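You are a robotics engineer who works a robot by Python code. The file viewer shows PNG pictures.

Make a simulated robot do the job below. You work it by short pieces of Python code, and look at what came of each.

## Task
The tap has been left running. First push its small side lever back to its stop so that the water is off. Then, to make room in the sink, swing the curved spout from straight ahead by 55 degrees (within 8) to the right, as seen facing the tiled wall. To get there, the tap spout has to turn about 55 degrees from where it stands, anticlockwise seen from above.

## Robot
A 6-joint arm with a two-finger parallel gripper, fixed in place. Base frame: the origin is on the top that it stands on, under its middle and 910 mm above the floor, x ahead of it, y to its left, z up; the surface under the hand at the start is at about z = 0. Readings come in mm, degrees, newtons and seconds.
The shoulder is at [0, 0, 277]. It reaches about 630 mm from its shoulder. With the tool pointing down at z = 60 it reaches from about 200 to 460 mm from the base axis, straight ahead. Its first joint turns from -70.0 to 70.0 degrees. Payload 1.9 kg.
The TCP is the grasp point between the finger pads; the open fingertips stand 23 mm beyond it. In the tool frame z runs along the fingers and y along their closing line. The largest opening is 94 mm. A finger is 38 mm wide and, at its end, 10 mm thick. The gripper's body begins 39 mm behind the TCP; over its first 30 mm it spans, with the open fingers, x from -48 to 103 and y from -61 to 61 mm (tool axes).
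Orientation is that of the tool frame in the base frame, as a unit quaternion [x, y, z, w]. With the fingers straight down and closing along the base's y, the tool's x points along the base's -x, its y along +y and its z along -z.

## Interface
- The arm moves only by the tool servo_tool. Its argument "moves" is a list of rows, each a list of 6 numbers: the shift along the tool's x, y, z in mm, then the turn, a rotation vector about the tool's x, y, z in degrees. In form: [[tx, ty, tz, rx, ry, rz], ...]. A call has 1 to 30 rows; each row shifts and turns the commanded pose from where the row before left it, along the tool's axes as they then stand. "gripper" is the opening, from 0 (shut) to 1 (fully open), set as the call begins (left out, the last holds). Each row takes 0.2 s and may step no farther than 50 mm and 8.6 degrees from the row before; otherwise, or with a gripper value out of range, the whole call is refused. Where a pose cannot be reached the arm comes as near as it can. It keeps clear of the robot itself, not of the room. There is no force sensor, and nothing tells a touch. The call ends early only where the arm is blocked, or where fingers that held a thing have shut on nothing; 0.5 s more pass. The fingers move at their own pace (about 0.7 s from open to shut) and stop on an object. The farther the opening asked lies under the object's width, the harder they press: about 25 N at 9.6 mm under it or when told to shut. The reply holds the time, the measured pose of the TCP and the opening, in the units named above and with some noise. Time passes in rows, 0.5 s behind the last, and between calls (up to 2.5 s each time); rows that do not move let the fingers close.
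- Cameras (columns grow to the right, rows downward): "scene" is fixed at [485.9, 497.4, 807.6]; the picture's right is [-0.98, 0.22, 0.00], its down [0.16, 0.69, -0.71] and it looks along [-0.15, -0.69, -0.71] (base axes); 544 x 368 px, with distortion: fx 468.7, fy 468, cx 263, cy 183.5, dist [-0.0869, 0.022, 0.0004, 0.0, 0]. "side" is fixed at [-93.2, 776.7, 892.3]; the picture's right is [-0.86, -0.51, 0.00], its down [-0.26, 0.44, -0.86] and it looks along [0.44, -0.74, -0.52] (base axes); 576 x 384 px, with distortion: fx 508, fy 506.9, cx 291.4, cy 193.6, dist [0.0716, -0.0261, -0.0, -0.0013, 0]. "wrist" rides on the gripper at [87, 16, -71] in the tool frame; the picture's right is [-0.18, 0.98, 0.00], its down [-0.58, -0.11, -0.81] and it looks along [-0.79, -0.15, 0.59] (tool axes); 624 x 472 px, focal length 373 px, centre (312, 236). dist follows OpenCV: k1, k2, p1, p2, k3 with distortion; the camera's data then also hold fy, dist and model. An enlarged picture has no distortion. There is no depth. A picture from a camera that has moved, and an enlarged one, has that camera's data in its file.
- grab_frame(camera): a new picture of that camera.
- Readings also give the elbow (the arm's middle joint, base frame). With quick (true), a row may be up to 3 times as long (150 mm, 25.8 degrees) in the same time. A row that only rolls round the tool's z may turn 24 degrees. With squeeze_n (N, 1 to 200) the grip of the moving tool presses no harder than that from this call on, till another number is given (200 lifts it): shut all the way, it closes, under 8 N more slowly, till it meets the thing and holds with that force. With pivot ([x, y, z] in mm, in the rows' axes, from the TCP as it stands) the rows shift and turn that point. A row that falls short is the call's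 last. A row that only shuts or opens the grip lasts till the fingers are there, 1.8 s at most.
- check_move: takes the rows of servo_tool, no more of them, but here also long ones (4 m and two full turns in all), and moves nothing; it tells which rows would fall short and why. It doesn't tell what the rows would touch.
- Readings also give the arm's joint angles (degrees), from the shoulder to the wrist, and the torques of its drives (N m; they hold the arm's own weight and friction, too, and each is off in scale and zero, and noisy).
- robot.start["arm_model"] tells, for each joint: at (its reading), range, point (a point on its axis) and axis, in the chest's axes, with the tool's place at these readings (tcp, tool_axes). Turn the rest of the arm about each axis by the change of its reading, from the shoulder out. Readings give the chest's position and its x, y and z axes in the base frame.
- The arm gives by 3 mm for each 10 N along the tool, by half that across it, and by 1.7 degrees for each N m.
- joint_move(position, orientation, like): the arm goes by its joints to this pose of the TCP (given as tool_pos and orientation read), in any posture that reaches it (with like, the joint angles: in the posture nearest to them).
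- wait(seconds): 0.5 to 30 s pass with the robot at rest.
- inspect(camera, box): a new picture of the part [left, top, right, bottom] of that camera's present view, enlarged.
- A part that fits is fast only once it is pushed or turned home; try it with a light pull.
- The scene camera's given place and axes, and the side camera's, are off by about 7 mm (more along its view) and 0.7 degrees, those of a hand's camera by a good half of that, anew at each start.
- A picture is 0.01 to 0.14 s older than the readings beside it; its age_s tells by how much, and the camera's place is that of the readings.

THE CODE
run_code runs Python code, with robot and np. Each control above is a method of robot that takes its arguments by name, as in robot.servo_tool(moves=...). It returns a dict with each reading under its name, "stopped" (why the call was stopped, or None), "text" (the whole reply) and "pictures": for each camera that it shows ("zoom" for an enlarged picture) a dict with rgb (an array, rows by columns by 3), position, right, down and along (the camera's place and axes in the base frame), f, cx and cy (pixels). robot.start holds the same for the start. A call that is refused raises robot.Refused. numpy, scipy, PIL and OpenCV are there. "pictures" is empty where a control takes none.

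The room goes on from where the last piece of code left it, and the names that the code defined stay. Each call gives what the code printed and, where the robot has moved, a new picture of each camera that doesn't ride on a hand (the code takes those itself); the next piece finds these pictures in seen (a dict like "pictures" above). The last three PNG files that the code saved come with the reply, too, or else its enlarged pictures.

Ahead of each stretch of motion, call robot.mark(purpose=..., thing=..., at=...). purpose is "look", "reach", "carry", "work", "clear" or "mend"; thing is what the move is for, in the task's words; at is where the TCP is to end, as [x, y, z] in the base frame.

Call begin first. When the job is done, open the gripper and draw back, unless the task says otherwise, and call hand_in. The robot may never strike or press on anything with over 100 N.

Request:
begin()

```text
The code runs in /workdir/runs/start0.
clock: 0.0
tool_pos: [263.6, 11.8, 339.8]
orientation: [0.0, 1.0, 0.0, 0.0]
grip_width: 94.1
joint angles: [-2.6, 8.2, 0.0, 94.7, -27.4, 92.0, -24.7]
joint torques: [-0.02, -3.92, 0.29, -3.05, -0.01, 0.01, 0.07]
elbow: [58.9, 4.6, 526.0]
chest position: [-1.0, -0.2, 277.0]
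chest axes: [[1.0, 0.0, 0.0], [0.0, 1.0, 0.0], [0.0, 0.0, 1.0]]
at 0 s; pictures: scene, side
```

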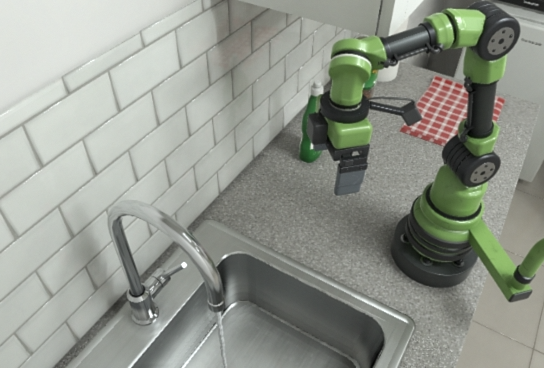

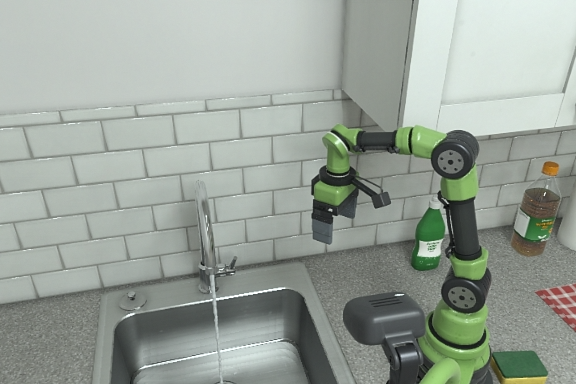

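```python
import json
for k,v in robot.start.items():
    if k!='pictures': print(k, v)
for c,p in robot.start['pictures'].items():
    print(c,{k:v for k,v in p.items() if k!='rgb'})
from PIL import Image
z1=robot.inspect(camera='scene',box=[80,185,260,345])
z2=robot.inspect(camera='side',box=[140,165,290,315])
print(z1['text']); print(z2['text'])
w=robot.grab_frame(camera='wrist')
for n,z in (('a',z1),('b',z2),('w',w)):
    for c,p in z['pictures'].items():
        print(c,{k:v for k,v in p.items() if k!='rgb'},p['rgb'].shape)
        Image.fromarray(p['rgb']).save(n+'.png')
```

```text
stopped None
text clock: 0.0
tool_pos: [263.6, 11.8, 339.8]
orientation: [0.0, 1.0, 0.0, 0.0]
grip_width: 94.1
joint angles: [-2.6, 8.2, 0.0, 94.7, -27.4, 92.0, -24.7]
joint torques: [-0.02, -3.92, 0.29, -3.05, -0.01, 0.01, 0.07]
elbow: [58.9, 4.6, 526.0]
chest position: [-1.0, -0.2, 277.0]
chest axes: [[1.0, 0.0, 0.0], [0.0, 1.0, 0.0], [0.0, 0.0, 1.0]]
clock 0.0
tool_pos [263.6, 11.8, 339.8]
orientation [0.0, 1.0, 0.0, 0.0]
grip_width 94.1
joint angles [-2.6, 8.2, 0.0, 94.7, -27.4, 92.0, -24.7]
joint torques [-0.02, -3.92, 0.29, -3.05, -0.01, 0.01, 0.07]
elbow [58.9, 4.6, 526.0]
chest position [-1.0, -0.2, 277.0]
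chest axes [[1.0, 0.0, 0.0], [0.0, 1.0, 0.0], [0.0, 0.0, 1.0]]
arm_model {'at': [-2.6, 8.24, 0.0, 94.71, -27.38, 91.97, -24.75], 'range': [[-68.0, 68.0], [-84.0, 118.0], [0.0, 0.0], [2.0, 147.0], [-164.0, 164.0], [-164.0, 164.0], [-172.0, 172.0]], 'point': [[0.0, 0.0, -107.0], [0.0, 0.0, 0.0], [11.1, 0.5, 76.5], [61.0, 2.8, 251.5], [129.5, 5.9, 260.7], [263.4, 12.0, 229.8], [263.5, 12.0, 169.8]], 'axis': [[0.0, 0.0, -1.0], [-0.0454, 0.999, 0.0], [0.0, 0.0, 0.0], [-0.0454, 0.999, 0.0], [0.9735, 0.0443, -0.2242], [0.3628, 0.7863, -0.5002], [0.0002, -0.0001, -1.0]], 'slides': [False, False, False, False, False, False, False], 'tcp': [263.5, 12.0, 62.8], 'tool_axes': [[-1.0, 0.0002, -0.0002], [0.0002, 1.0, -0.0001], [0.0002, -0.0001, -1.0]]}
scene {'position': array([485.9, 497.4, 807.6]), 'right': array([-0.9756,  0.2193,  0.    ]), 'down': array([ 0.1553,  0.6908, -0.7062]), 'along': array([-0.1549, -0.689 , -0.708 ]), 'f': 468.7, 'cx': 263.0, 'cy': 183.5, 'fy': 468.0, 'dist': array([-0.0869,  0.022 ,  0.0004,  0.    ,  0.    ]), 'model': 'radial', 'age_s': 0.044}
wrist {'position': array([177.1,  28.5, 411.4]), 'right': array([1.858e-01, 9.826e-01, 5.000e-04]), 'down': array([ 0.5801, -0.1101,  0.8071]), 'along': array([ 0.793 , -0.1496, -0.5905]), 'f': 372.9, 'cx': 312.0, 'cy': 236.0, 'age_s': 0.02}
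side {'position': array([-93.2, 776.7, 892.3]), 'right': array([-0.8615, -0.5078,  0.    ]), 'down': array([-0.2616,  0.4438, -0.8571]), 'along': array([ 0.4352, -0.7384, -0.5152]), 'f': 508.0, 'cx': 291.4, 'cy': 193.6, 'fy': 506.9, 'dist': array([ 0.0716, -0.0261, -0.    , -0.0013,  0.    ]), 'model': 'radial', 'age_s': 0.042}
2.26 times; it has an f, cx and cy of its own
2.56 times; it has an f, cx and cy of its own
zoom {'position': array([485.9, 497.4, 807.6]), 'right': array([-0.9756,  0.2193,  0.    ]), 'down': array([ 0.1553,  0.6908, -0.7062]), 'along': array([-0.1549, -0.689 , -0.708 ]), 'f': 1061.0, 'cx': 487.3, 'cy': -3.5, 'age_s': 0.044} (371, 544, 3)
zoom {'position': array([-93.2, 776.7, 892.3]), 'right': array([-0.8615, -0.5078,  0.    ]), 'down': array([-0.2616,  0.4438, -0.8571]), 'along': array([ 0.4352, -0.7384, -0.5152]), 'f': 1302.0, 'cx': 482.3, 'cy': 73.4, 'age_s': 0.042} (384, 576, 3)
wrist {'position': array([177.1,  28.5, 411.4]), 'right': array([1.858e-01, 9.826e-01, 5.000e-04]), 'down': array([ 0.5801, -0.1101,  0.8071]), 'along': array([ 0.793 , -0.1496, -0.5905]), 'f': 372.9, 'cx': 312.0, 'cy': 236.0, 'age_s': 0.02} (472, 624, 3)
at 0 s; pictures: a.png, b.png, w.png
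```

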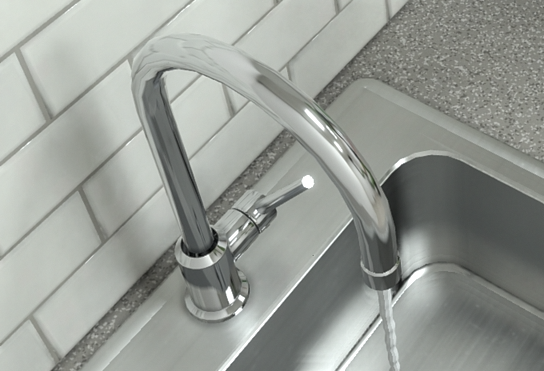

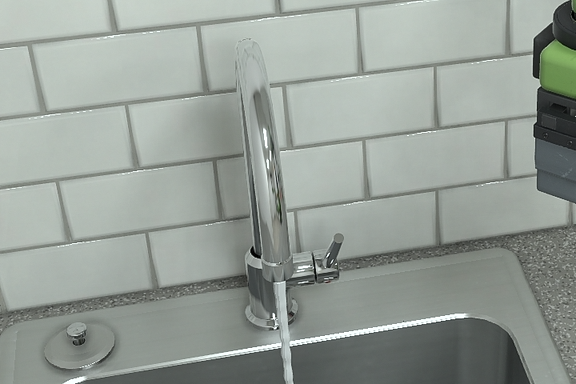

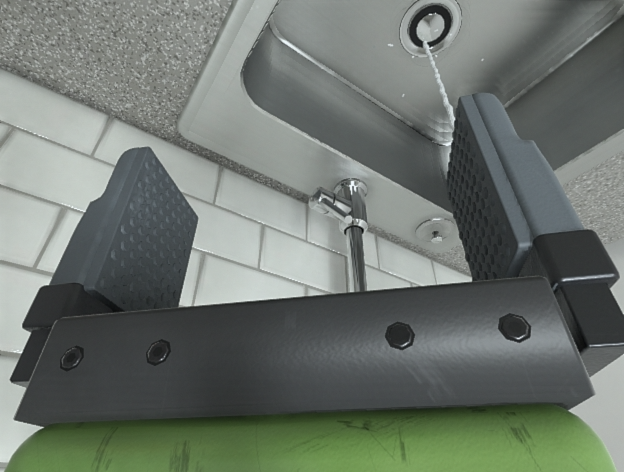

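```python
def zoom(cam,box,name):
    z=robot.inspect(camera=cam,box=box)
    p=z['pictures']['zoom']
    im=Image.fromarray(p['rgb']); im=im.resize((im.width*2,im.height*2),Image.BICUBIC); im.save(name+'.png')
    print(name,z['text'],p['f'],p['cx'],p['cy'],p['rgb'].shape)
    return p
S1=zoom('scene',[112,255,202,330],'a')
D1=zoom('side',[180,245,260,305],'b')
W1=zoom('wrist',[290,165,390,245],'w')
S0=z1['pictures']['zoom'];D0=z2['pictures']['zoom'];W0=w['pictures']['wrist']
```

```text
a 4.80 times; it has an f, cx and cy of its own 2247.9 786.9 -344.7 (371, 544, 3)
b 6.41 times; it has an f, cx and cy of its own 3255.0 743.0 -328.7 (384, 576, 3)
w 5.90 times; it has an f, cx and cy of its own 2200.3 146.8 418.9 (472, 624, 3)
at 0 s; pictures: a.png, b.png, w.png
```

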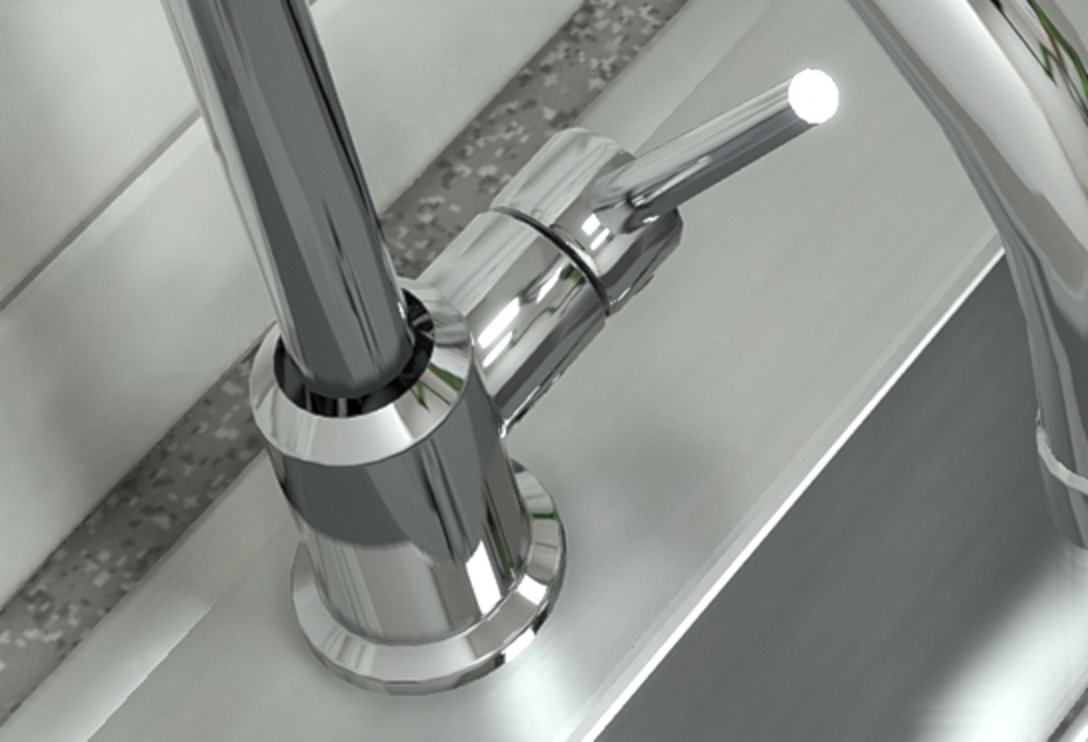

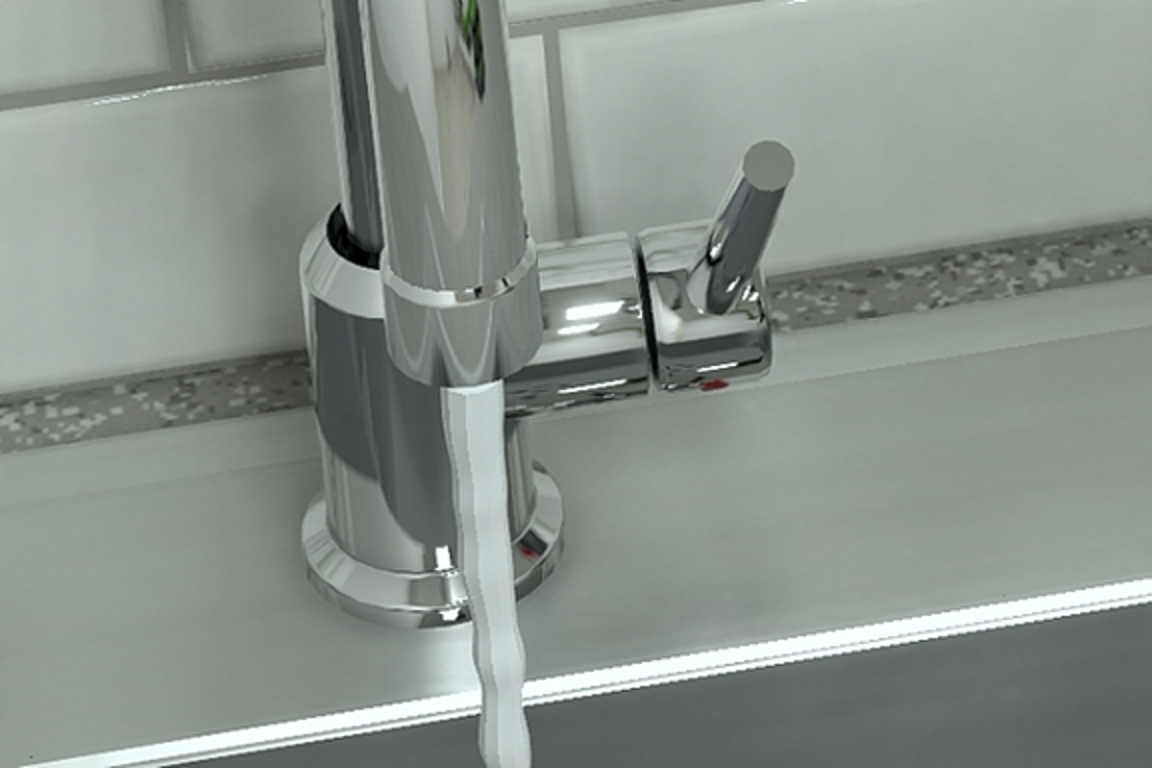

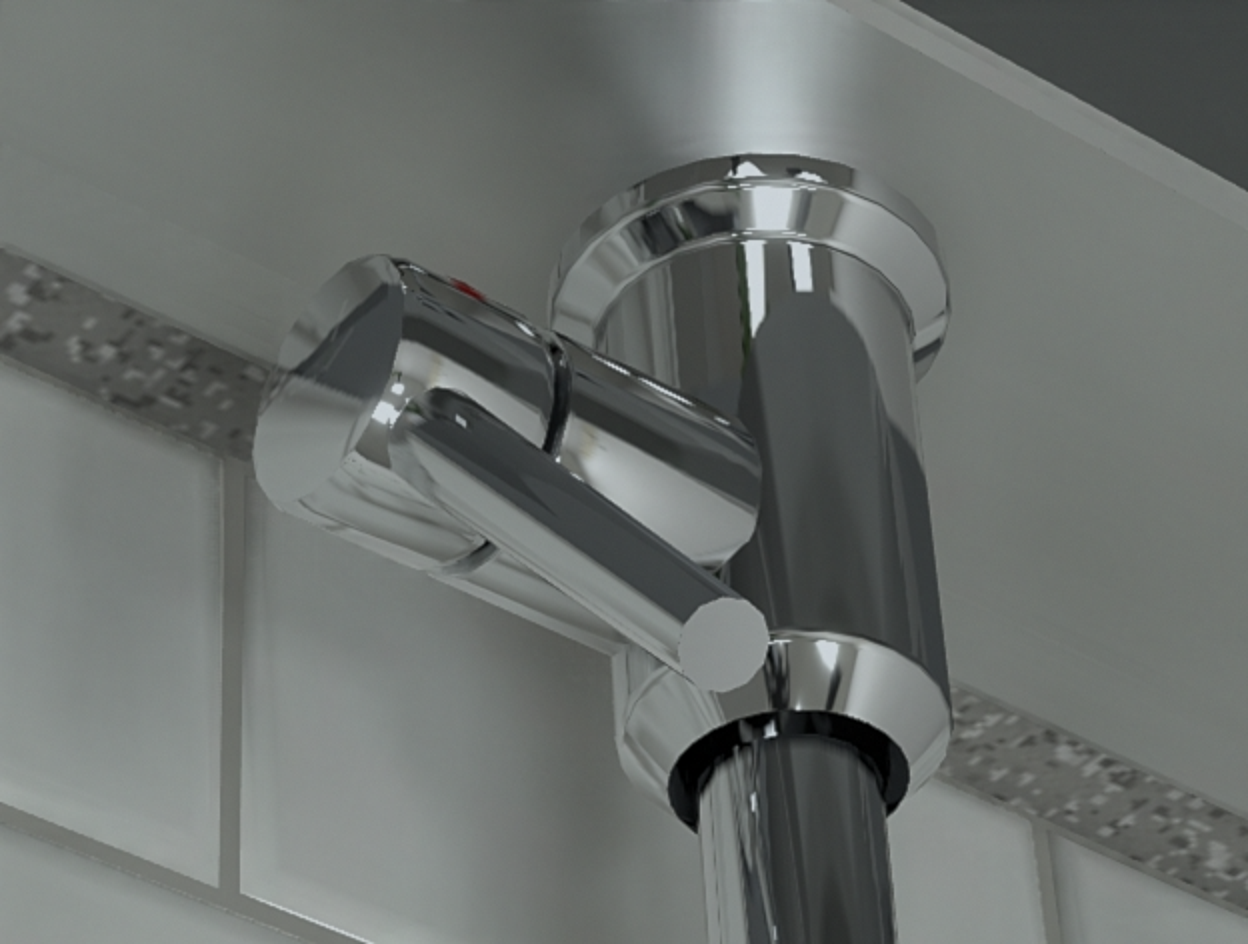

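```python
np.set_printoptions(precision=2,suppress=True)
import cv2
def ray(p,u,v,s=1):
    u=(u+0.5)/s-0.5; v=(v+0.5)/s-0.5
    if 'dist' in p:
        K=np.array([[p['f'],0,p['cx']],[0,p['fy'],p['cy']],[0,0,1]])
        x,y=cv2.undistortPoints(np.array([[[u,v]]],float),K,np.array(p['dist']))[0,0]
    else: x,y=(u-p['cx'])/p['f'],(v-p['cy'])/p['f']
    d=p['along']+x*p['right']+y*p['down']
    return np.array(p['position'],float),d/np.linalg.norm(d)
def tri(*rs):
    A=np.zeros((3,3));b=np.zeros(3)
    for o,d in rs:
        M=np.eye(3)-np.outer(d,d);A+=M;b+=M@o
    X=np.linalg.solve(A,b)
    return X,np.array([np.linalg.norm(np.cross(X-o,d)) for o,d in rs])
def proj(p,X):
    X=np.atleast_2d(X)-p['position']
    c=np.stack([X@p['right'],X@p['down'],X@p['along']],1)
    if 'dist' in p:
        K=np.array([[p['f'],0,p['cx']],[0,p['fy'],p['cy']],[0,0,1]])
        return cv2.projectPoints(c,np.zeros(3),np.zeros(3),K,np.array(p['dist']))[0][:,0]
    return np.stack([p['cx']+p['f']*c[:,0]/c[:,2],p['cy']+p['f']*c[:,1]/c[:,2]],1)
def onz(r,z=0):
    o,d=r;return o+d*(z-o[2])/d[2]
print('tip',tri(ray(S1,813,96,2),ray(D1,768,166,2),ray(W1,724,644,2)))
print('root',tri(ray(S1,622,200,2),ray(D1,715,290,2),ray(W1,432,435,2)))
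print('base',tri(ray(S1,428,562,2),ray(D1,433,533,2),ray(W1,750,305,2)))
print('top',tri(ray(S1,354,350,2),ray(D1,410,220,2),ray(W1,788,785,2)))
print('outlet',tri(ray(S0,382,277),ray(D0,279,274)))
print('wall/rim lines')
for p,pts,s in ((S1,[(590,742),(1000,250)],2),(D1,[(50,768),(1150,588)],2),(W1,[(0,247),(1247,835)],2),(D1,[(0,455),(1150,278)],2),(S1,[(0,725),(690,0)],2),(S1,[(0,608),(585,0)],2),(D1,[(0,393),(1150,219)],2),(W1,[(0,352),(1247,915)],2)):
    a,b=[onz(ray(p,*q,s)) for q in pts]; print(a,b,np.degrees(np.arctan2(*(b-a)[1::-1])))
S2=zoom('scene',[95,190,245,325],'a')
D2=zoom('side',[160,170,260,300],'b')
```

```text
tip (array([516.71,   8.81, 134.73]), array([1.37, 5.62, 4.94]))
root (array([559.21, -25.84,  63.95]), array([2.07, 6.39, 5.51]))
base (array([608.41,   9.66,   4.85]), array([2.6 , 6.15, 4.91]))
top (array([607.01,   9.82,  85.44]), array([0.55, 5.39, 5.21]))
outlet (array([475.04, 139.97, 197.81]), array([2.29, 2.29]))
wall/rim lines
[579.51  49.65   0.  ] [487.94 -43.29   0.  ] -134.57828780315836
[628.  104.8   0. ] [471.41 -47.51   0.  ] -135.7947465923875
[590.65 -89.49   0.  ] [756.82  72.53   0.  ] 44.27644879899469
[698.81  39.43   0.  ] [ 524.92 -129.76    0.  ] -135.78511238171325
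[690.44  21.1    0.  ] [ 546.05 -122.27    0.  ] -135.20203989910647
[690.99  -4.42   0.  ] [ 568.6  -127.34    0.  ] -134.87645560450264
[712.11  24.44   0.  ] [ 535.89 -146.62    0.  ] -135.84959245727708
[610.74 -94.43   0.  ] [779.11  72.22   0.  ] 44.70711034584697
a 2.69 times; it has an f, cx and cy of its own 1262.7 526.7 -17.6 (371, 544, 3)
b 2.96 times; it has an f, cx and cy of its own 1502.0 527.2 69.8 (384, 576, 3)
at 0 s; pictures: a.png, b.png
```

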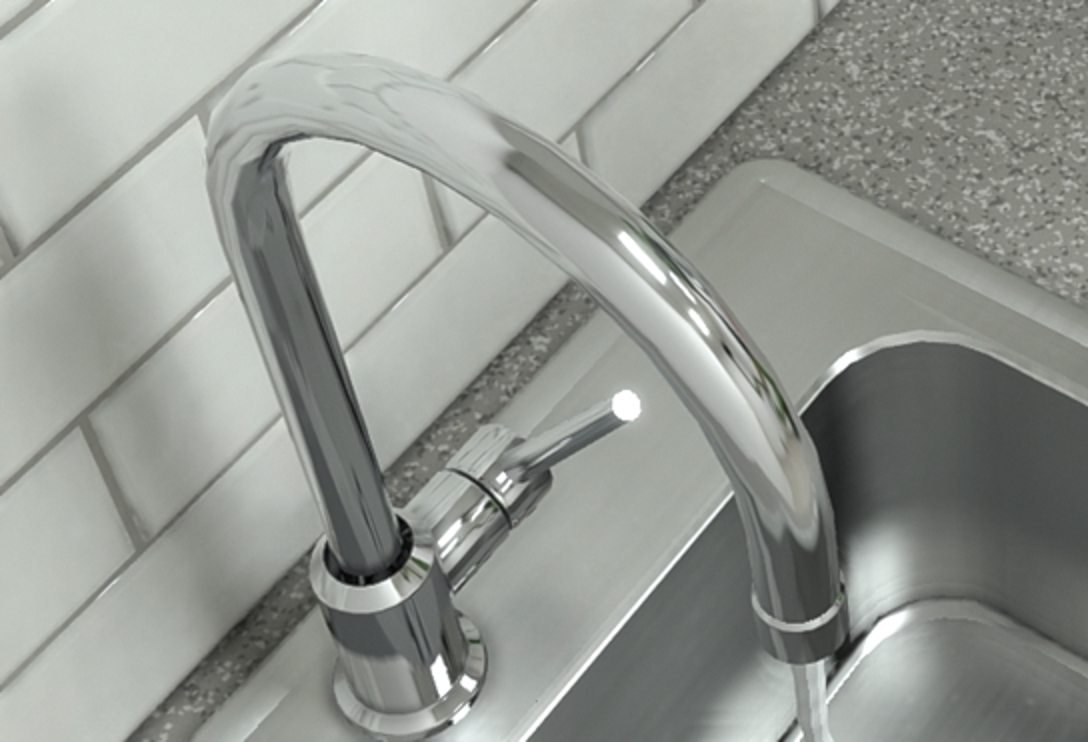

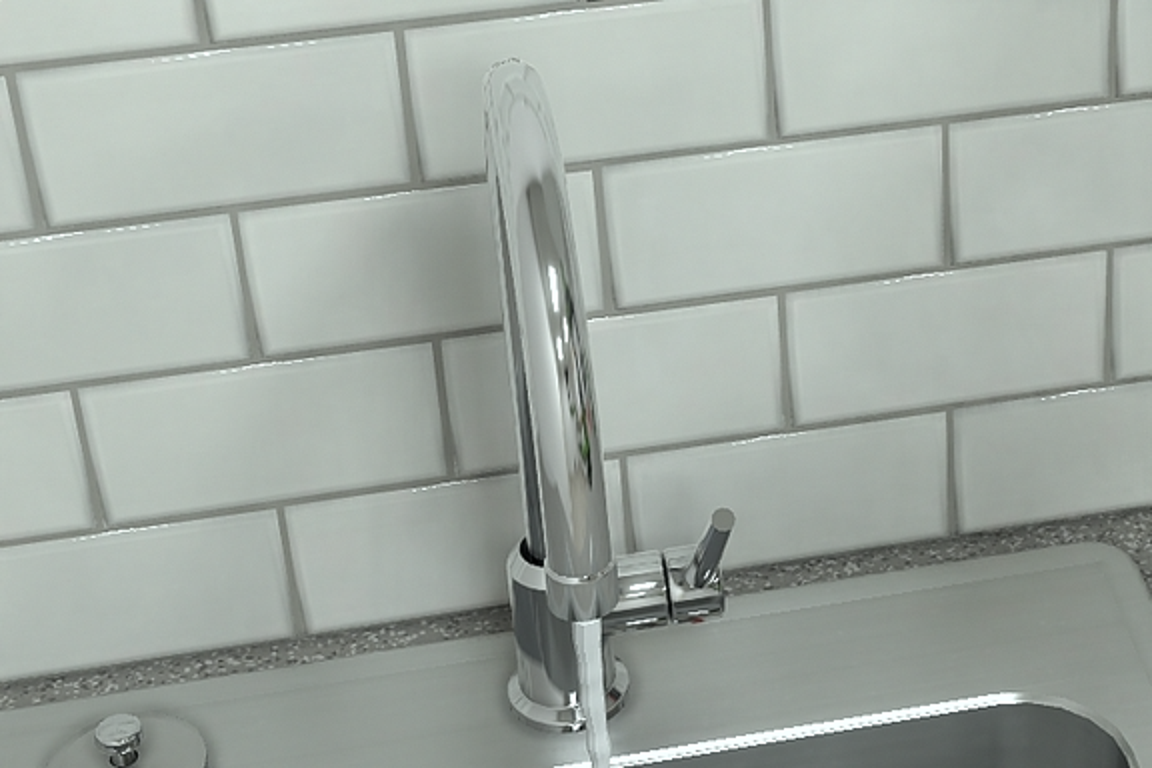

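```python
S3=zoom('scene',[305,130,395,205],'a')
D3=zoom('side',[295,175,385,250],'b')
Image.fromarray(W0['rgb']).resize((1248,944),Image.BICUBIC).save('w.png')
```

```text
a 4.90 times; it has an f, cx and cy of its own 2296.9 -157.1 264.8 (371, 544, 3)
b 5.11 times; it has an f, cx and cy of its own 2595.6 40.0 95.3 (384, 576, 3)
at 0 s; pictures: a.png, b.png, w.png
```

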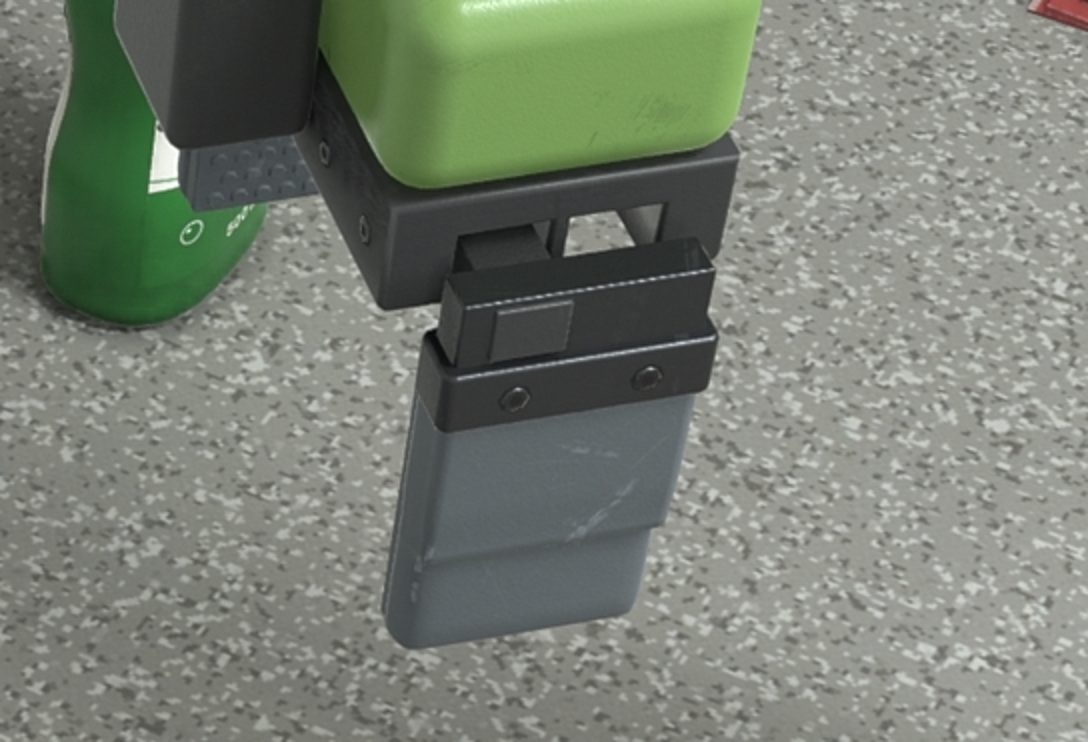

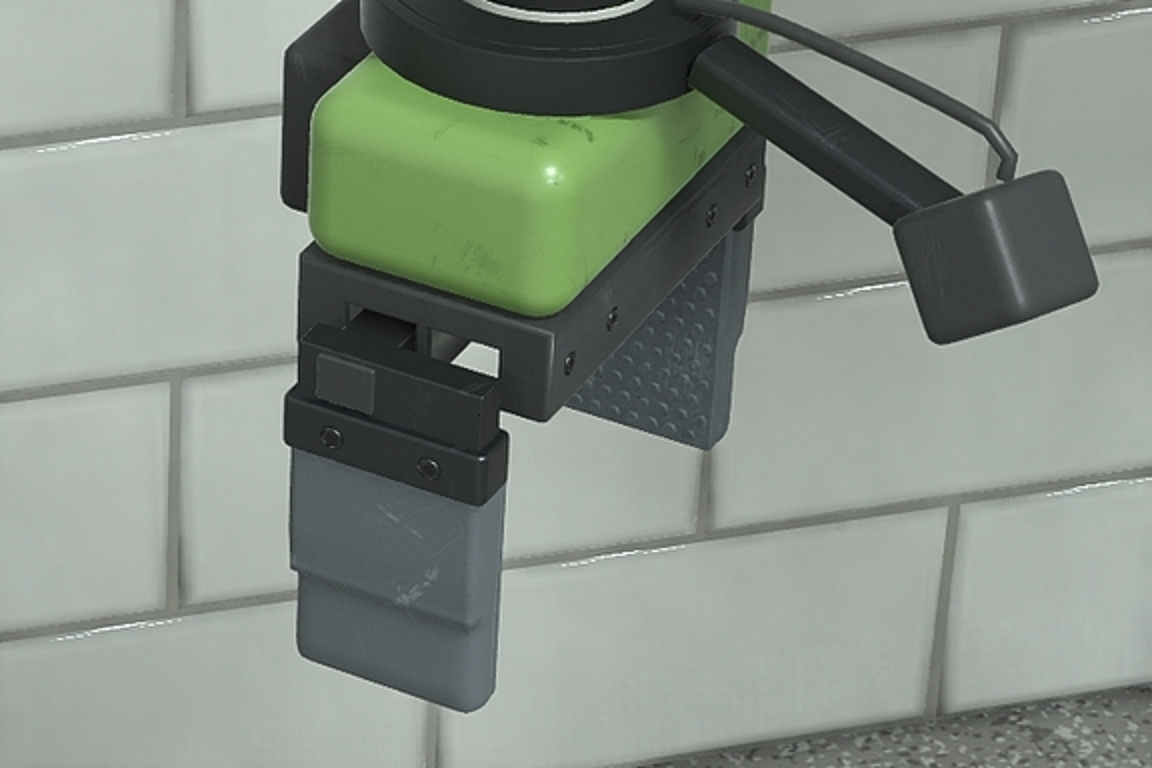

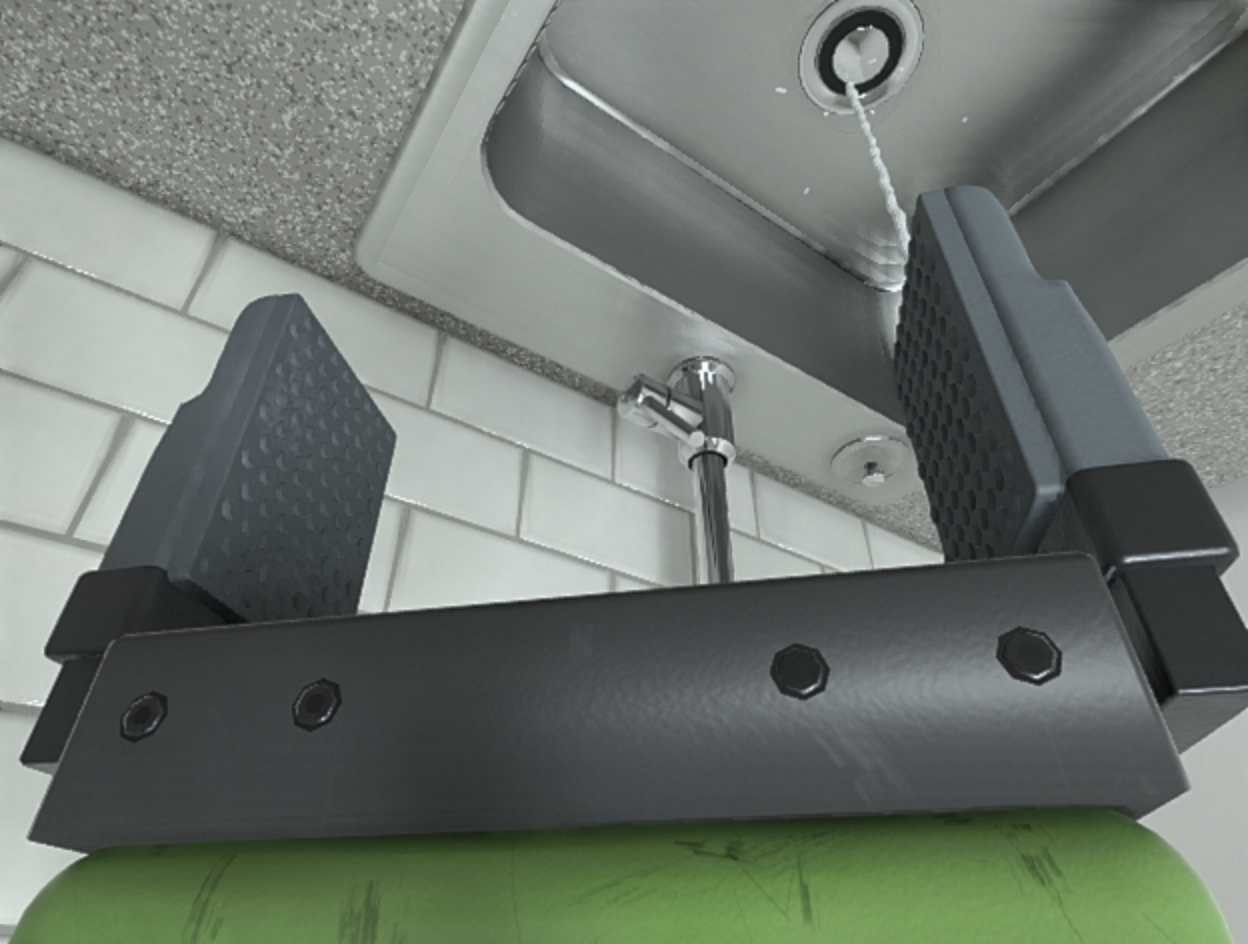

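```python
from scipy.spatial.transform import Rotation as Rot
from scipy.optimize import least_squares
n0=np.array([-1,1,0])/2**.5; r0=np.array([-1,-1,0])/2**.5; Z=np.array([0,0,1.])
A0=np.array([608,10,0.])
tiles={'wrist':(W0,[(185,313),(429,409),(614,482),(758,539),(26,255),(526,448),(130,415),(408,503),(518,540),(612,571),(69,537)]),
'side':(D2,[(282,507),(622,457),(950,410),(103,533),(452,482),(787,433),(1110,385),(75,390),(437,340),(781,293),(1110,249),(256,364),(610,315),(948,270),(233,211),(597,167),(946,123),(42,234),(418,188),(774,143),(1114,101),(12,73),(398,30),(205,50)]),
'scene':(S2,[(140,548),(85,420),(201,107),(15,260),(447,255),(577,133)])}
for c,(p,pts) in tiles.items():
    print(c)
    for q in pts:
        o,d=ray(p,*q,2); X=o+d*((-70-(o-A0)@n0)/(d@n0)); print('  ',q,round((X-A0)@r0,1),round(X[2],1))
print(tri(ray(S3,514,398,2),ray(D3,331,437,2)),tri(ray(S3,648,377,2),ray(D3,428,468,2)))
for a,b in (((570,363),(1029,655)),((613,318),(800,671)),((712,215),(317,704)),((751,175),(144,716))):
    print(tri(ray(D3,*a,2),ray(W0,*b,2)))
```

```text
wrist
   (185, 313) 336.3 80.3
   (429, 409) 186.2 80.5
   (614, 482) 36.6 80.8
   (758, 539) -111.0 81.4
   (26, 255) 412.7 83.2
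   (526, 448) 112.5 81.3
   (130, 415) 337.4 158.8
   (408, 503) 187.3 157.0
   (518, 540) 111.7 157.7
   (612, 571) 37.6 158.0
   (69, 537) 336.9 232.3
side
   (282, 507) -113.4 68.1
   (622, 457) 37.2 67.2
   (950, 410) 189.6 65.7
   (103, 533) -189.8 68.7
   (452, 482) -39.0 67.7
   (787, 433) 112.9 66.7
   (1110, 385) 266.7 66.1
   (75, 390) -189.2 145.3
   (437, 340) -37.6 144.7
   (781, 293) 113.8 143.9
   (1110, 249) 265.9 142.5
   (256, 364) -114.3 145.6
   (610, 315) 37.6 145.0
   (948, 270) 190.1 143.5
   (233, 211) -113.3 223.1
   (597, 167) 37.9 221.4
   (946, 123) 190.6 220.6
   (42, 234) -189.5 224.0
   (418, 188) -37.4 222.6
   (774, 143) 114.4 221.8
   (1114, 101) 267.0 220.6
   (12, 73) -188.3 299.9
   (398, 30) -37.3 298.6
   (205, 50) -113.7 300.0
scene
   (140, 548) -35.4 75.6
   (85, 420) -33.9 147.3
   (201, 107) 40.3 224.0
   (15, 260) -32.5 226.2
   (447, 255) 114.3 71.9
   (577, 133) 187.8 69.1
(array([270.33,  67.33, 363.14]), array([1.87, 1.87])) (array([250.36,  67.26, 363.05]), array([1.83, 1.83]))
(array([233.16,  50.26, 385.56]), array([4.66, 4.66]))
(array([232.05,  33.4 , 386.23]), array([4.5, 4.5]))
(array([227.14,  -2.34, 389.65]), array([3.42, 3.42]))
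(array([224.43, -14.25, 391.79]), array([2.53, 2.53]))
at 0 s; pictures: none, as the robot has not moved
```

```python
W2=zoom('wrist',[60,120,230,250],'a')
W3=zoom('wrist',[410,75,560,200],'b')
W4=zoom('wrist',[190,150,400,300],'w')
```

```text
a 3.63 times; it has an f, cx and cy of its own 1354.0 918.3 421.2 (472, 624, 3)
b 3.78 times; it has an f, cx and cy of its own 1408.2 -341.2 607.9 (472, 624, 3)
w 2.97 times; it has an f, cx and cy of its own 1108.1 362.5 268.7 (472, 624, 3)
at 0 s; pictures: a.png, b.png, w.png
```

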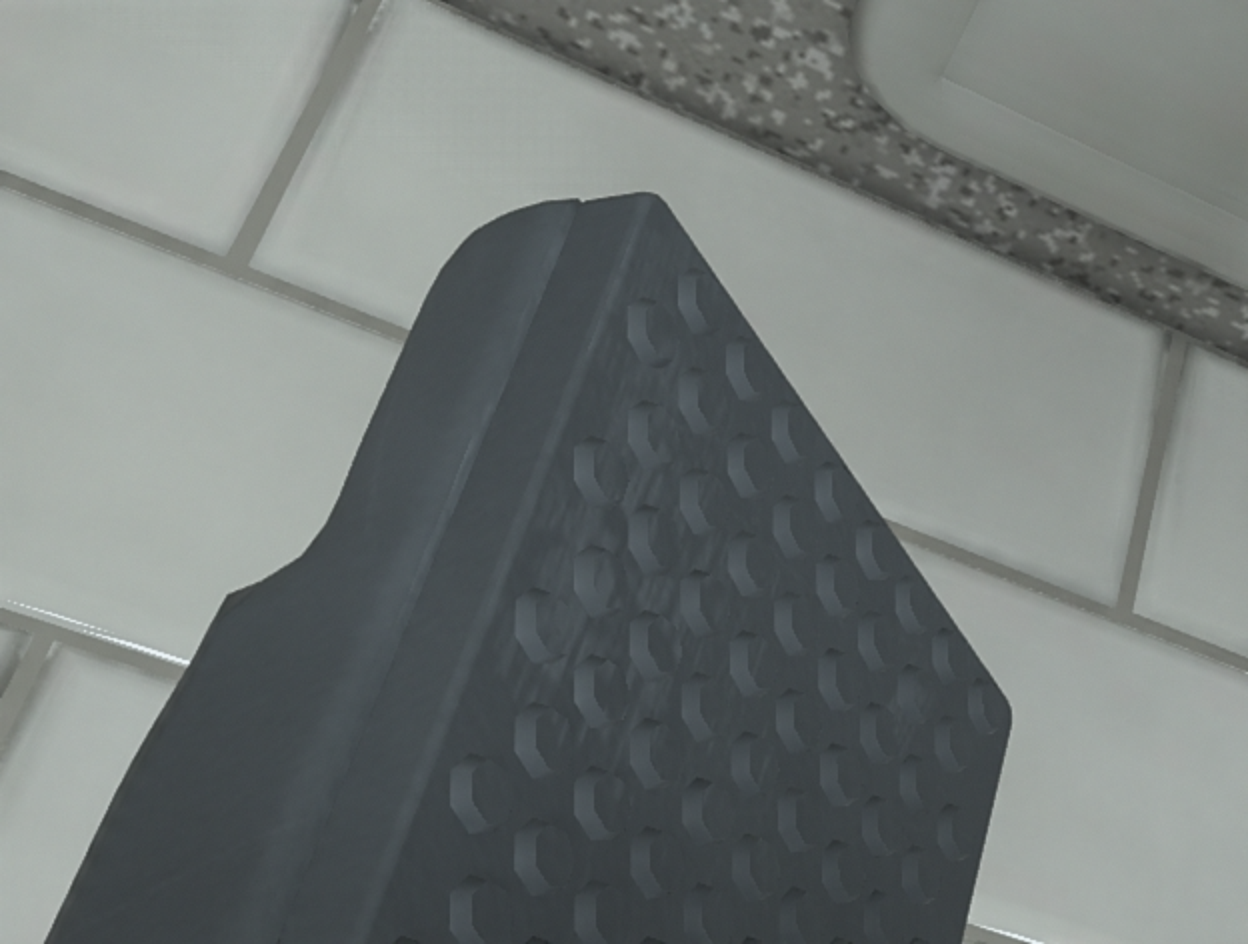

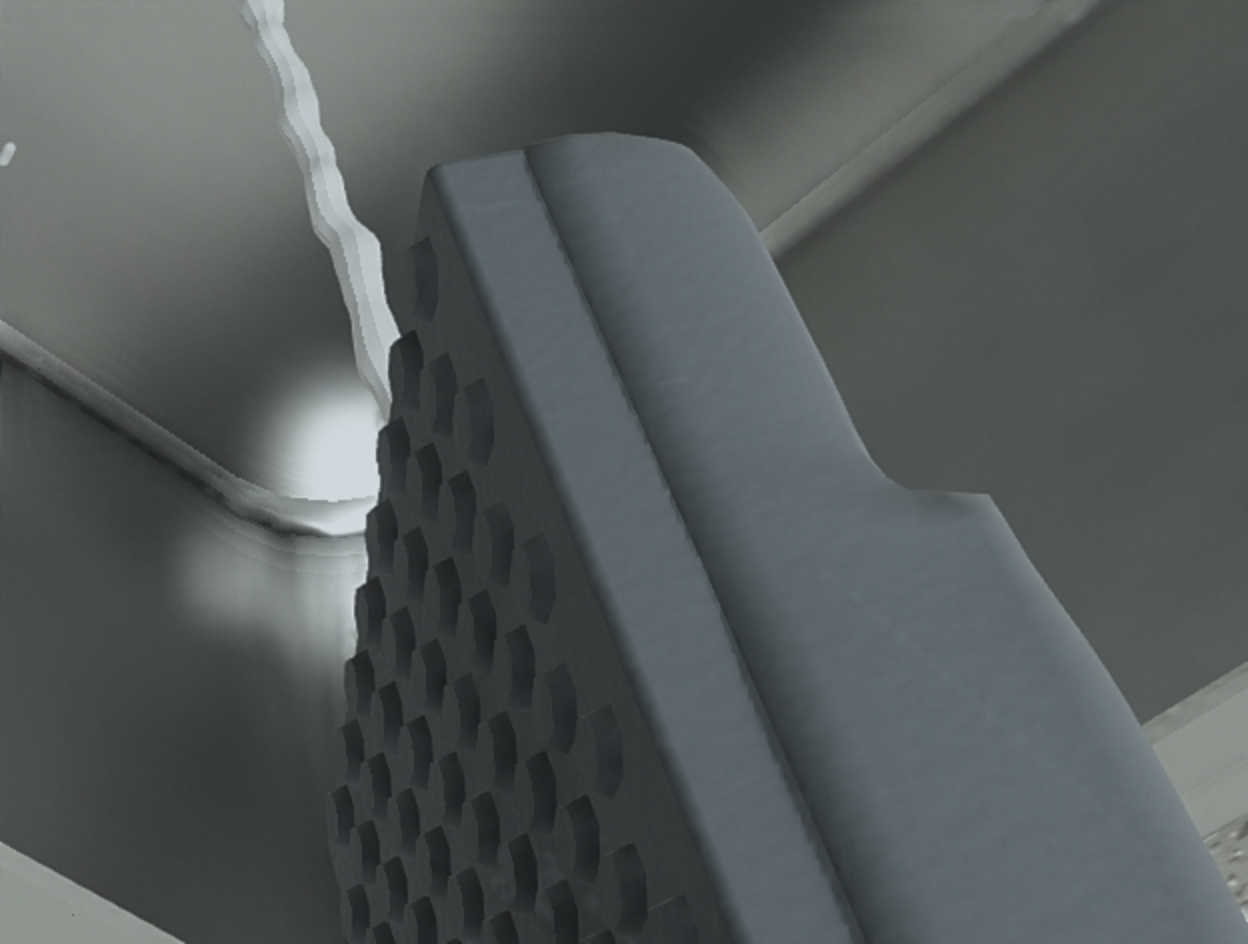

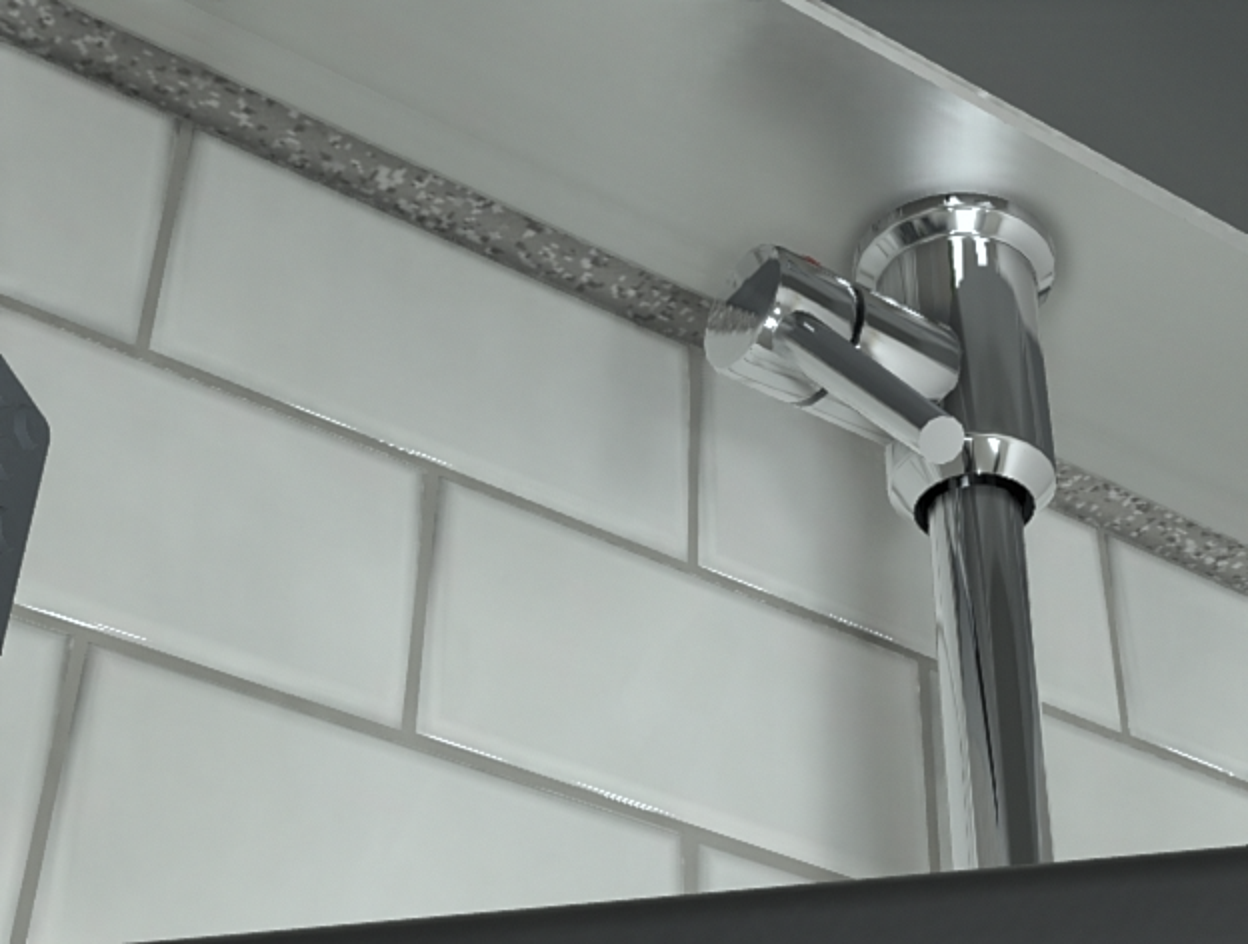

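```python
def corr(p,c):
    # c: shift in camera axes (3), rotation in camera axes (deg,3)
    M=np.stack([p['right'],p['down'],p['along']],1)
    q=dict(p); q['position']=np.array(p['position'])+M@c[:3]
    M2=M@Rot.from_rotvec(np.radians(c[3:])).as_matrix()
    q['right'],q['down'],q['along']=M2.T
    return q
T0=np.array([263.6,11.8,339.8]);R0=Rot.from_quat([0,1,0,0]).as_matrix()
tl=lambda v:T0+R0@np.array(v,float)
names=dict(cs=np.zeros(6),cd=np.zeros(6),cw=np.zeros(6),ax=[608,10],th=[135.],wn=[-70.],tw=[151.],thh=[76.],tr=[0.],tz=[0.],
 tip=[64,65,135.],root=[9,60,64.],zb=[4.],zt=[85.],rs=[26,42,23,-48.],fs=[11,62,-24.],pad=[18.5,47.7,23.],out=[186,0,198.],sc=[-40,230,3.],cz=[0.])
keys=list(names); sizes=[len(names[k]) for k in keys]
x0=np.concatenate([np.array(names[k],float) for k in keys])
def unpack(x):
    d={};i=0
    for k,s in zip(keys,sizes): d[k]=x[i:i+s];i+=s
    return d
tobs=[]
tiles2=[('cw',W0,[(26,255),(69,537)]),('cw',W2,[(234,272),(1124,620),(44,630)]),('cw',W4,[(141,353),(434,467),(693,572),(1126,738),(925,658),(408,739),(83,632),(690,830)]),('cd',)+tiles['side'],('cs',)+tiles['scene']]
for c,p,pts in tiles2:
    for q in pts:
        o,d=ray(p,*q,2); X=o+d*((-70-(o-A0)@n0)/(d@n0))
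        tobs.append((c,p,q,round(((X-A0)@r0-37.5)/75.3),round(X[2]/75.5)))
def res(x,verbose=False):
    d=unpack(x);out=[]
    th=np.radians(d['th'][0]);n=np.array([np.cos(th),np.sin(th),0]);r=np.cross(Z,n);A=np.array([*d['ax'],0])
    L=lambda v:A+v[0]*n+v[1]*r+v[2]*Z
    def ob(c,p,q,X,s,nm=''):
        pc=corr(p,d[c]);o,dd=ray(pc,*q,2);e=(X-o)-dd*((X-o)@dd)
        e=np.array([e@pc['right'],e@pc['down']]);out.extend(e/s)
        if verbose:print(nm,c,q,e)
    for c,p,q,i,j in tobs: ob(c,p,q,L([d['wn'][0],d['tr'][0]+(i+.5)*d['tw'][0]/2,d['tz'][0]+j*d['thh'][0]]),1.0,'tile')
    for c,p,a,b,e,f in (('cs',S1,(813,96),(622,200),(428,562),(354,350)),('cd',D1,(768,166),(715,290),(433,533),(410,220)),('cw',W1,(724,644),(432,435),(750,305),(788,785))):
        ob(c,p,a,L(d['tip']),.25,'tip');ob(c,p,b,L(d['root']),1.5,'root');ob(c,p,e,L([0,0,d['zb'][0]]),1,'base');ob(c,p,f,L([0,0,d['zt'][0]]),.7,'top')
    ob('cs',S2,(799,597),L(d['out']),.7,'out');ob('cd',D2,(582,565),L(d['out']),.7,'out')
    ob('cs',S2,(760,179),L(d['sc']),.7,'sink');ob('cw',W2,(942,79),L(d['sc']),.7,'sink')
    xs,y1,y2,zs=d['rs']
    for a,b,y in (((570,363),(1029,655),y1),((613,318),(800,671),y2),((712,215),(317,704),-y2),((751,175),(144,716),-y1)):
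        ob('cd',D3,a,tl([xs,y,zs]),.4,'rs');ob('cw',W0,b,tl([xs,y,zs]),.3,'rs')
    ob('cs',S3,(363,231),tl([-xs,y1,zs]),.5,'rs');ob('cs',S3,(324,152),tl([-xs,y2,zs]),.5,'rs')
    xf,yf,zf=d['fs']
    ob('cs',S3,(514,398),tl([-xf,yf,zf]),.3,'fs');ob('cs',S3,(648,377),tl([xf,yf,zf]),.3,'fs')
    ob('cd',D3,(331,437),tl([-xf,yf,zf]),.3,'fs');ob('cd',D3,(428,468),tl([xf,yf,zf]),.3,'fs')
    px,py,pz=d['pad']
    ob('cw',W2,(655,190),tl([px,-py,pz]),.4,'pad');ob('cw',W2,(1015,712),tl([-px,-py,pz]),.4,'pad');ob('cw',W3,(426,165),tl([px,py,pz]),.4,'pad')
    ob('cd',D3,(708,451),tl([px,-py,pz]),.7,'pad');ob('cs',S3,(192,211),tl([-px,-py,pz]),.7,'pad')
    # wall/counter line
    for c,p,q in (('cs',S1,(0,608)),('cs',S1,(585,0)),('cd',D1,(0,393)),('cd',D1,(1150,219)),('cw',W1,(0,352)),('cw',W1,(1247,915))):
        o,dd=ray(corr(p,d[c]),*q,2);X=o+dd*((d['wn'][0]-(o-A)@n)/(dd@n));out.append((X[2]-d['cz'][0])/1.0)
        if verbose:print('wallfoot',X[2])
    out.append(d['cz'][0]/1.5)
    out.extend((d['pad']-[18.7,47.6,23])/.6)
    for c,s,a in (('cs',5,.5),('cd',5,.5),('cw',3,.3)):
        out.extend(d[c][:3]/np.array([s,s,s*1.5]));out.extend(d[c][3:]/a)
    return np.array(out)
sol=least_squares(res,x0,loss='soft_l1')
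F=unpack(sol.x);sd=unpack(np.sqrt(np.diag(np.linalg.inv(sol.jac.T@sol.jac))))
for k in keys:print(k,F[k],sd[k])
print(sol.cost);_=res(sol.x,True)
```

```text
cs [ -4.82   2.25 -15.77   0.18   0.17   0.04] [2.84 2.42 4.75 0.18 0.21 0.19]
cd [-1.9  -2.07  0.34  0.27 -0.18 -0.35] [2.67 2.73 5.54 0.15 0.15 0.12]
cw [ 1.38 -0.93 -0.01  0.13  0.06  0.02] [0.33 0.67 1.08 0.15 0.16 0.12]
ax [613.09  10.06] [2.45 1.41]
th [135.16] [0.2]
wn [-68.06] [0.92]
tw [151.44] [0.81]
thh [76.64] [0.44]
tr [-0.63] [0.57]
tz [-0.29] [1.99]
tip [ 64.37  65.34 134.98] [0.93 0.71 1.29]
root [ 9.53 59.96 64.  ] [1.89 1.15 2.55]
zb [4.71] [2.22]
zt [84.7] [1.79]
rs [ 26.47  39.07  21.43 -47.83] [0.53 0.42 0.29 0.88]
fs [ 10.    61.65 -32.26] [0.18 1.24 1.04]
pad [18.66 47.59 23.17] [0.3  0.42 0.61]
out [189.18  -0.26 221.41] [2.04 1.15 1.84]
sc [-32.85 250.68   1.92] [1.74 1.63 2.9 ]
cz [1.3] [1.89]
22.771580207675356
tile cw (26, 255) [ 1.38 -0.48]
tile cw (69, 537) [-0.16  0.78]
tile cw (234, 272) [ 0.19 -0.44]
tile cw (1124, 620) [-0.24 -0.78]
tile cw (44, 630) [ 0.68 -0.15]
tile cw (141, 353) [-0.06 -0.22]
tile cw (434, 467) [ 0.15 -0.05]
tile cw (693, 572) [ 0.11 -1.07]
tile cw (1126, 738) [ 0.63 -0.1 ]
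tile cw (925, 658) [-0.52 -0.12]
tile cw (408, 739) [ 0.09 -0.53]
tile cw (83, 632) [ 0.12 -0.29]
tile cw (690, 830) [ 0.27 -0.27]
tile cd (282, 507) [-0.84 -0.37]
tile cd (622, 457) [ 0.5  -0.36]
tile cd (950, 410) [ 0.11 -0.69]
tile cd (103, 533) [-0.39 -0.38]
tile cd (452, 482) [ 0.69 -0.47]
tile cd (787, 433) [ 0.73 -0.42]
tile cd (1110, 385) [-0.87  0.22]
tile cd (75, 390) [-0.65 -0.68]
tile cd (437, 340) [-0.33 -0.34]
tile cd (781, 293) [ 0.2  -0.27]
tile cd (1110, 249) [ 0.14 -0.55]
tile cd (256, 364) [ 0.42 -0.2 ]
tile cd (610, 315) [0.41 0.23]
tile cd (948, 270) [-0.07 -0.08]
tile cd (233, 211) [-0.11  0.35]
tile cd (597, 167) [ 0.43 -0.33]
tile cd (946, 123) [-0.3  -0.06]
tile cd (42, 234) [0.3  0.64]
tile cd (418, 188) [-0.11  0.31]
tile cd (774, 143) [-0.06  0.55]
tile cd (1114, 101) [-0.63  0.43]
tile cd (12, 73) [-0.61 -0.14]
tile cd (398, 30) [ 0.02 -0.55]
tile cd (205, 50) [0.65 0.13]
tile cs (140, 548) [1.13 1.21]
tile cs (85, 420) [-0.83 -0.3 ]
tile cs (201, 107) [-0.13 -0.59]
tile cs (15, 260) [-0.75  2.17]
tile cs (447, 255) [-0.07 -1.08]
tile cs (577, 133) [ 0.17 -3.86]
tip cs (813, 96) [-0.01  0.05]
root cs (622, 200) [-0.24  0.59]
base cs (428, 562) [0.53 0.64]
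top cs (354, 350) [ 0.08 -0.54]
tip cd (768, 166) [0.08 0.04]
root cd (715, 290) [ 0.56 -0.53]
base cd (433, 533) [ 0.5  -0.24]
top cd (410, 220) [-1.2  0.4]
tip cw (724, 644) [-0.01  0.09]
root cw (432, 435) [ 0.14 -0.11]
base cw (750, 305) [-0.39  0.37]
top cw (788, 785) [-0.05  0.01]
out cs (799, 597) [ 0.05 -0.38]
out cd (582, 565) [-0.25  0.25]
sink cs (760, 179) [0.24 0.53]
sink cw (942, 79) [-0.35  0.42]
rs cd (570, 363) [ 0.04 -0.01]
rs cw (1029, 655) [ 0.05 -0.04]
rs cd (613, 318) [-0.03  0.11]
rs cw (800, 671) [ 0.02 -0.03]
rs cd (712, 215) [-0.05  0.11]
rs cw (317, 704) [-0.02  0.04]
rs cd (751, 175) [-0.08  0.02]
rs cw (144, 716) [-0.04  0.05]
rs cs (363, 231) [ 0.03 -0.17]
rs cs (324, 152) [-0.04 -0.11]
fs cs (514, 398) [0.02 0.1 ]
fs cs (648, 377) [-0.09  0.07]
fs cd (331, 437) [-0.02 -0.14]
fs cd (428, 468) [ 0.05 -0.03]
pad cw (655, 190) [-0.   -0.03]
pad cw (1015, 712) [-0.    0.09]
pad cw (426, 165) [-0.02 -0.06]
pad cd (708, 451) [ 0.01 -0.04]
pad cs (192, 211) [ 0.32 -0.19]
wallfoot 1.2822733448070949
wallfoot 1.00508184984551
wallfoot 2.9798174714575225
wallfoot 1.8127744093807223
wallfoot -0.11991366902890377
wallfoot 1.5258957414498013
at 0 s; pictures: none, as the robot has not moved
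```

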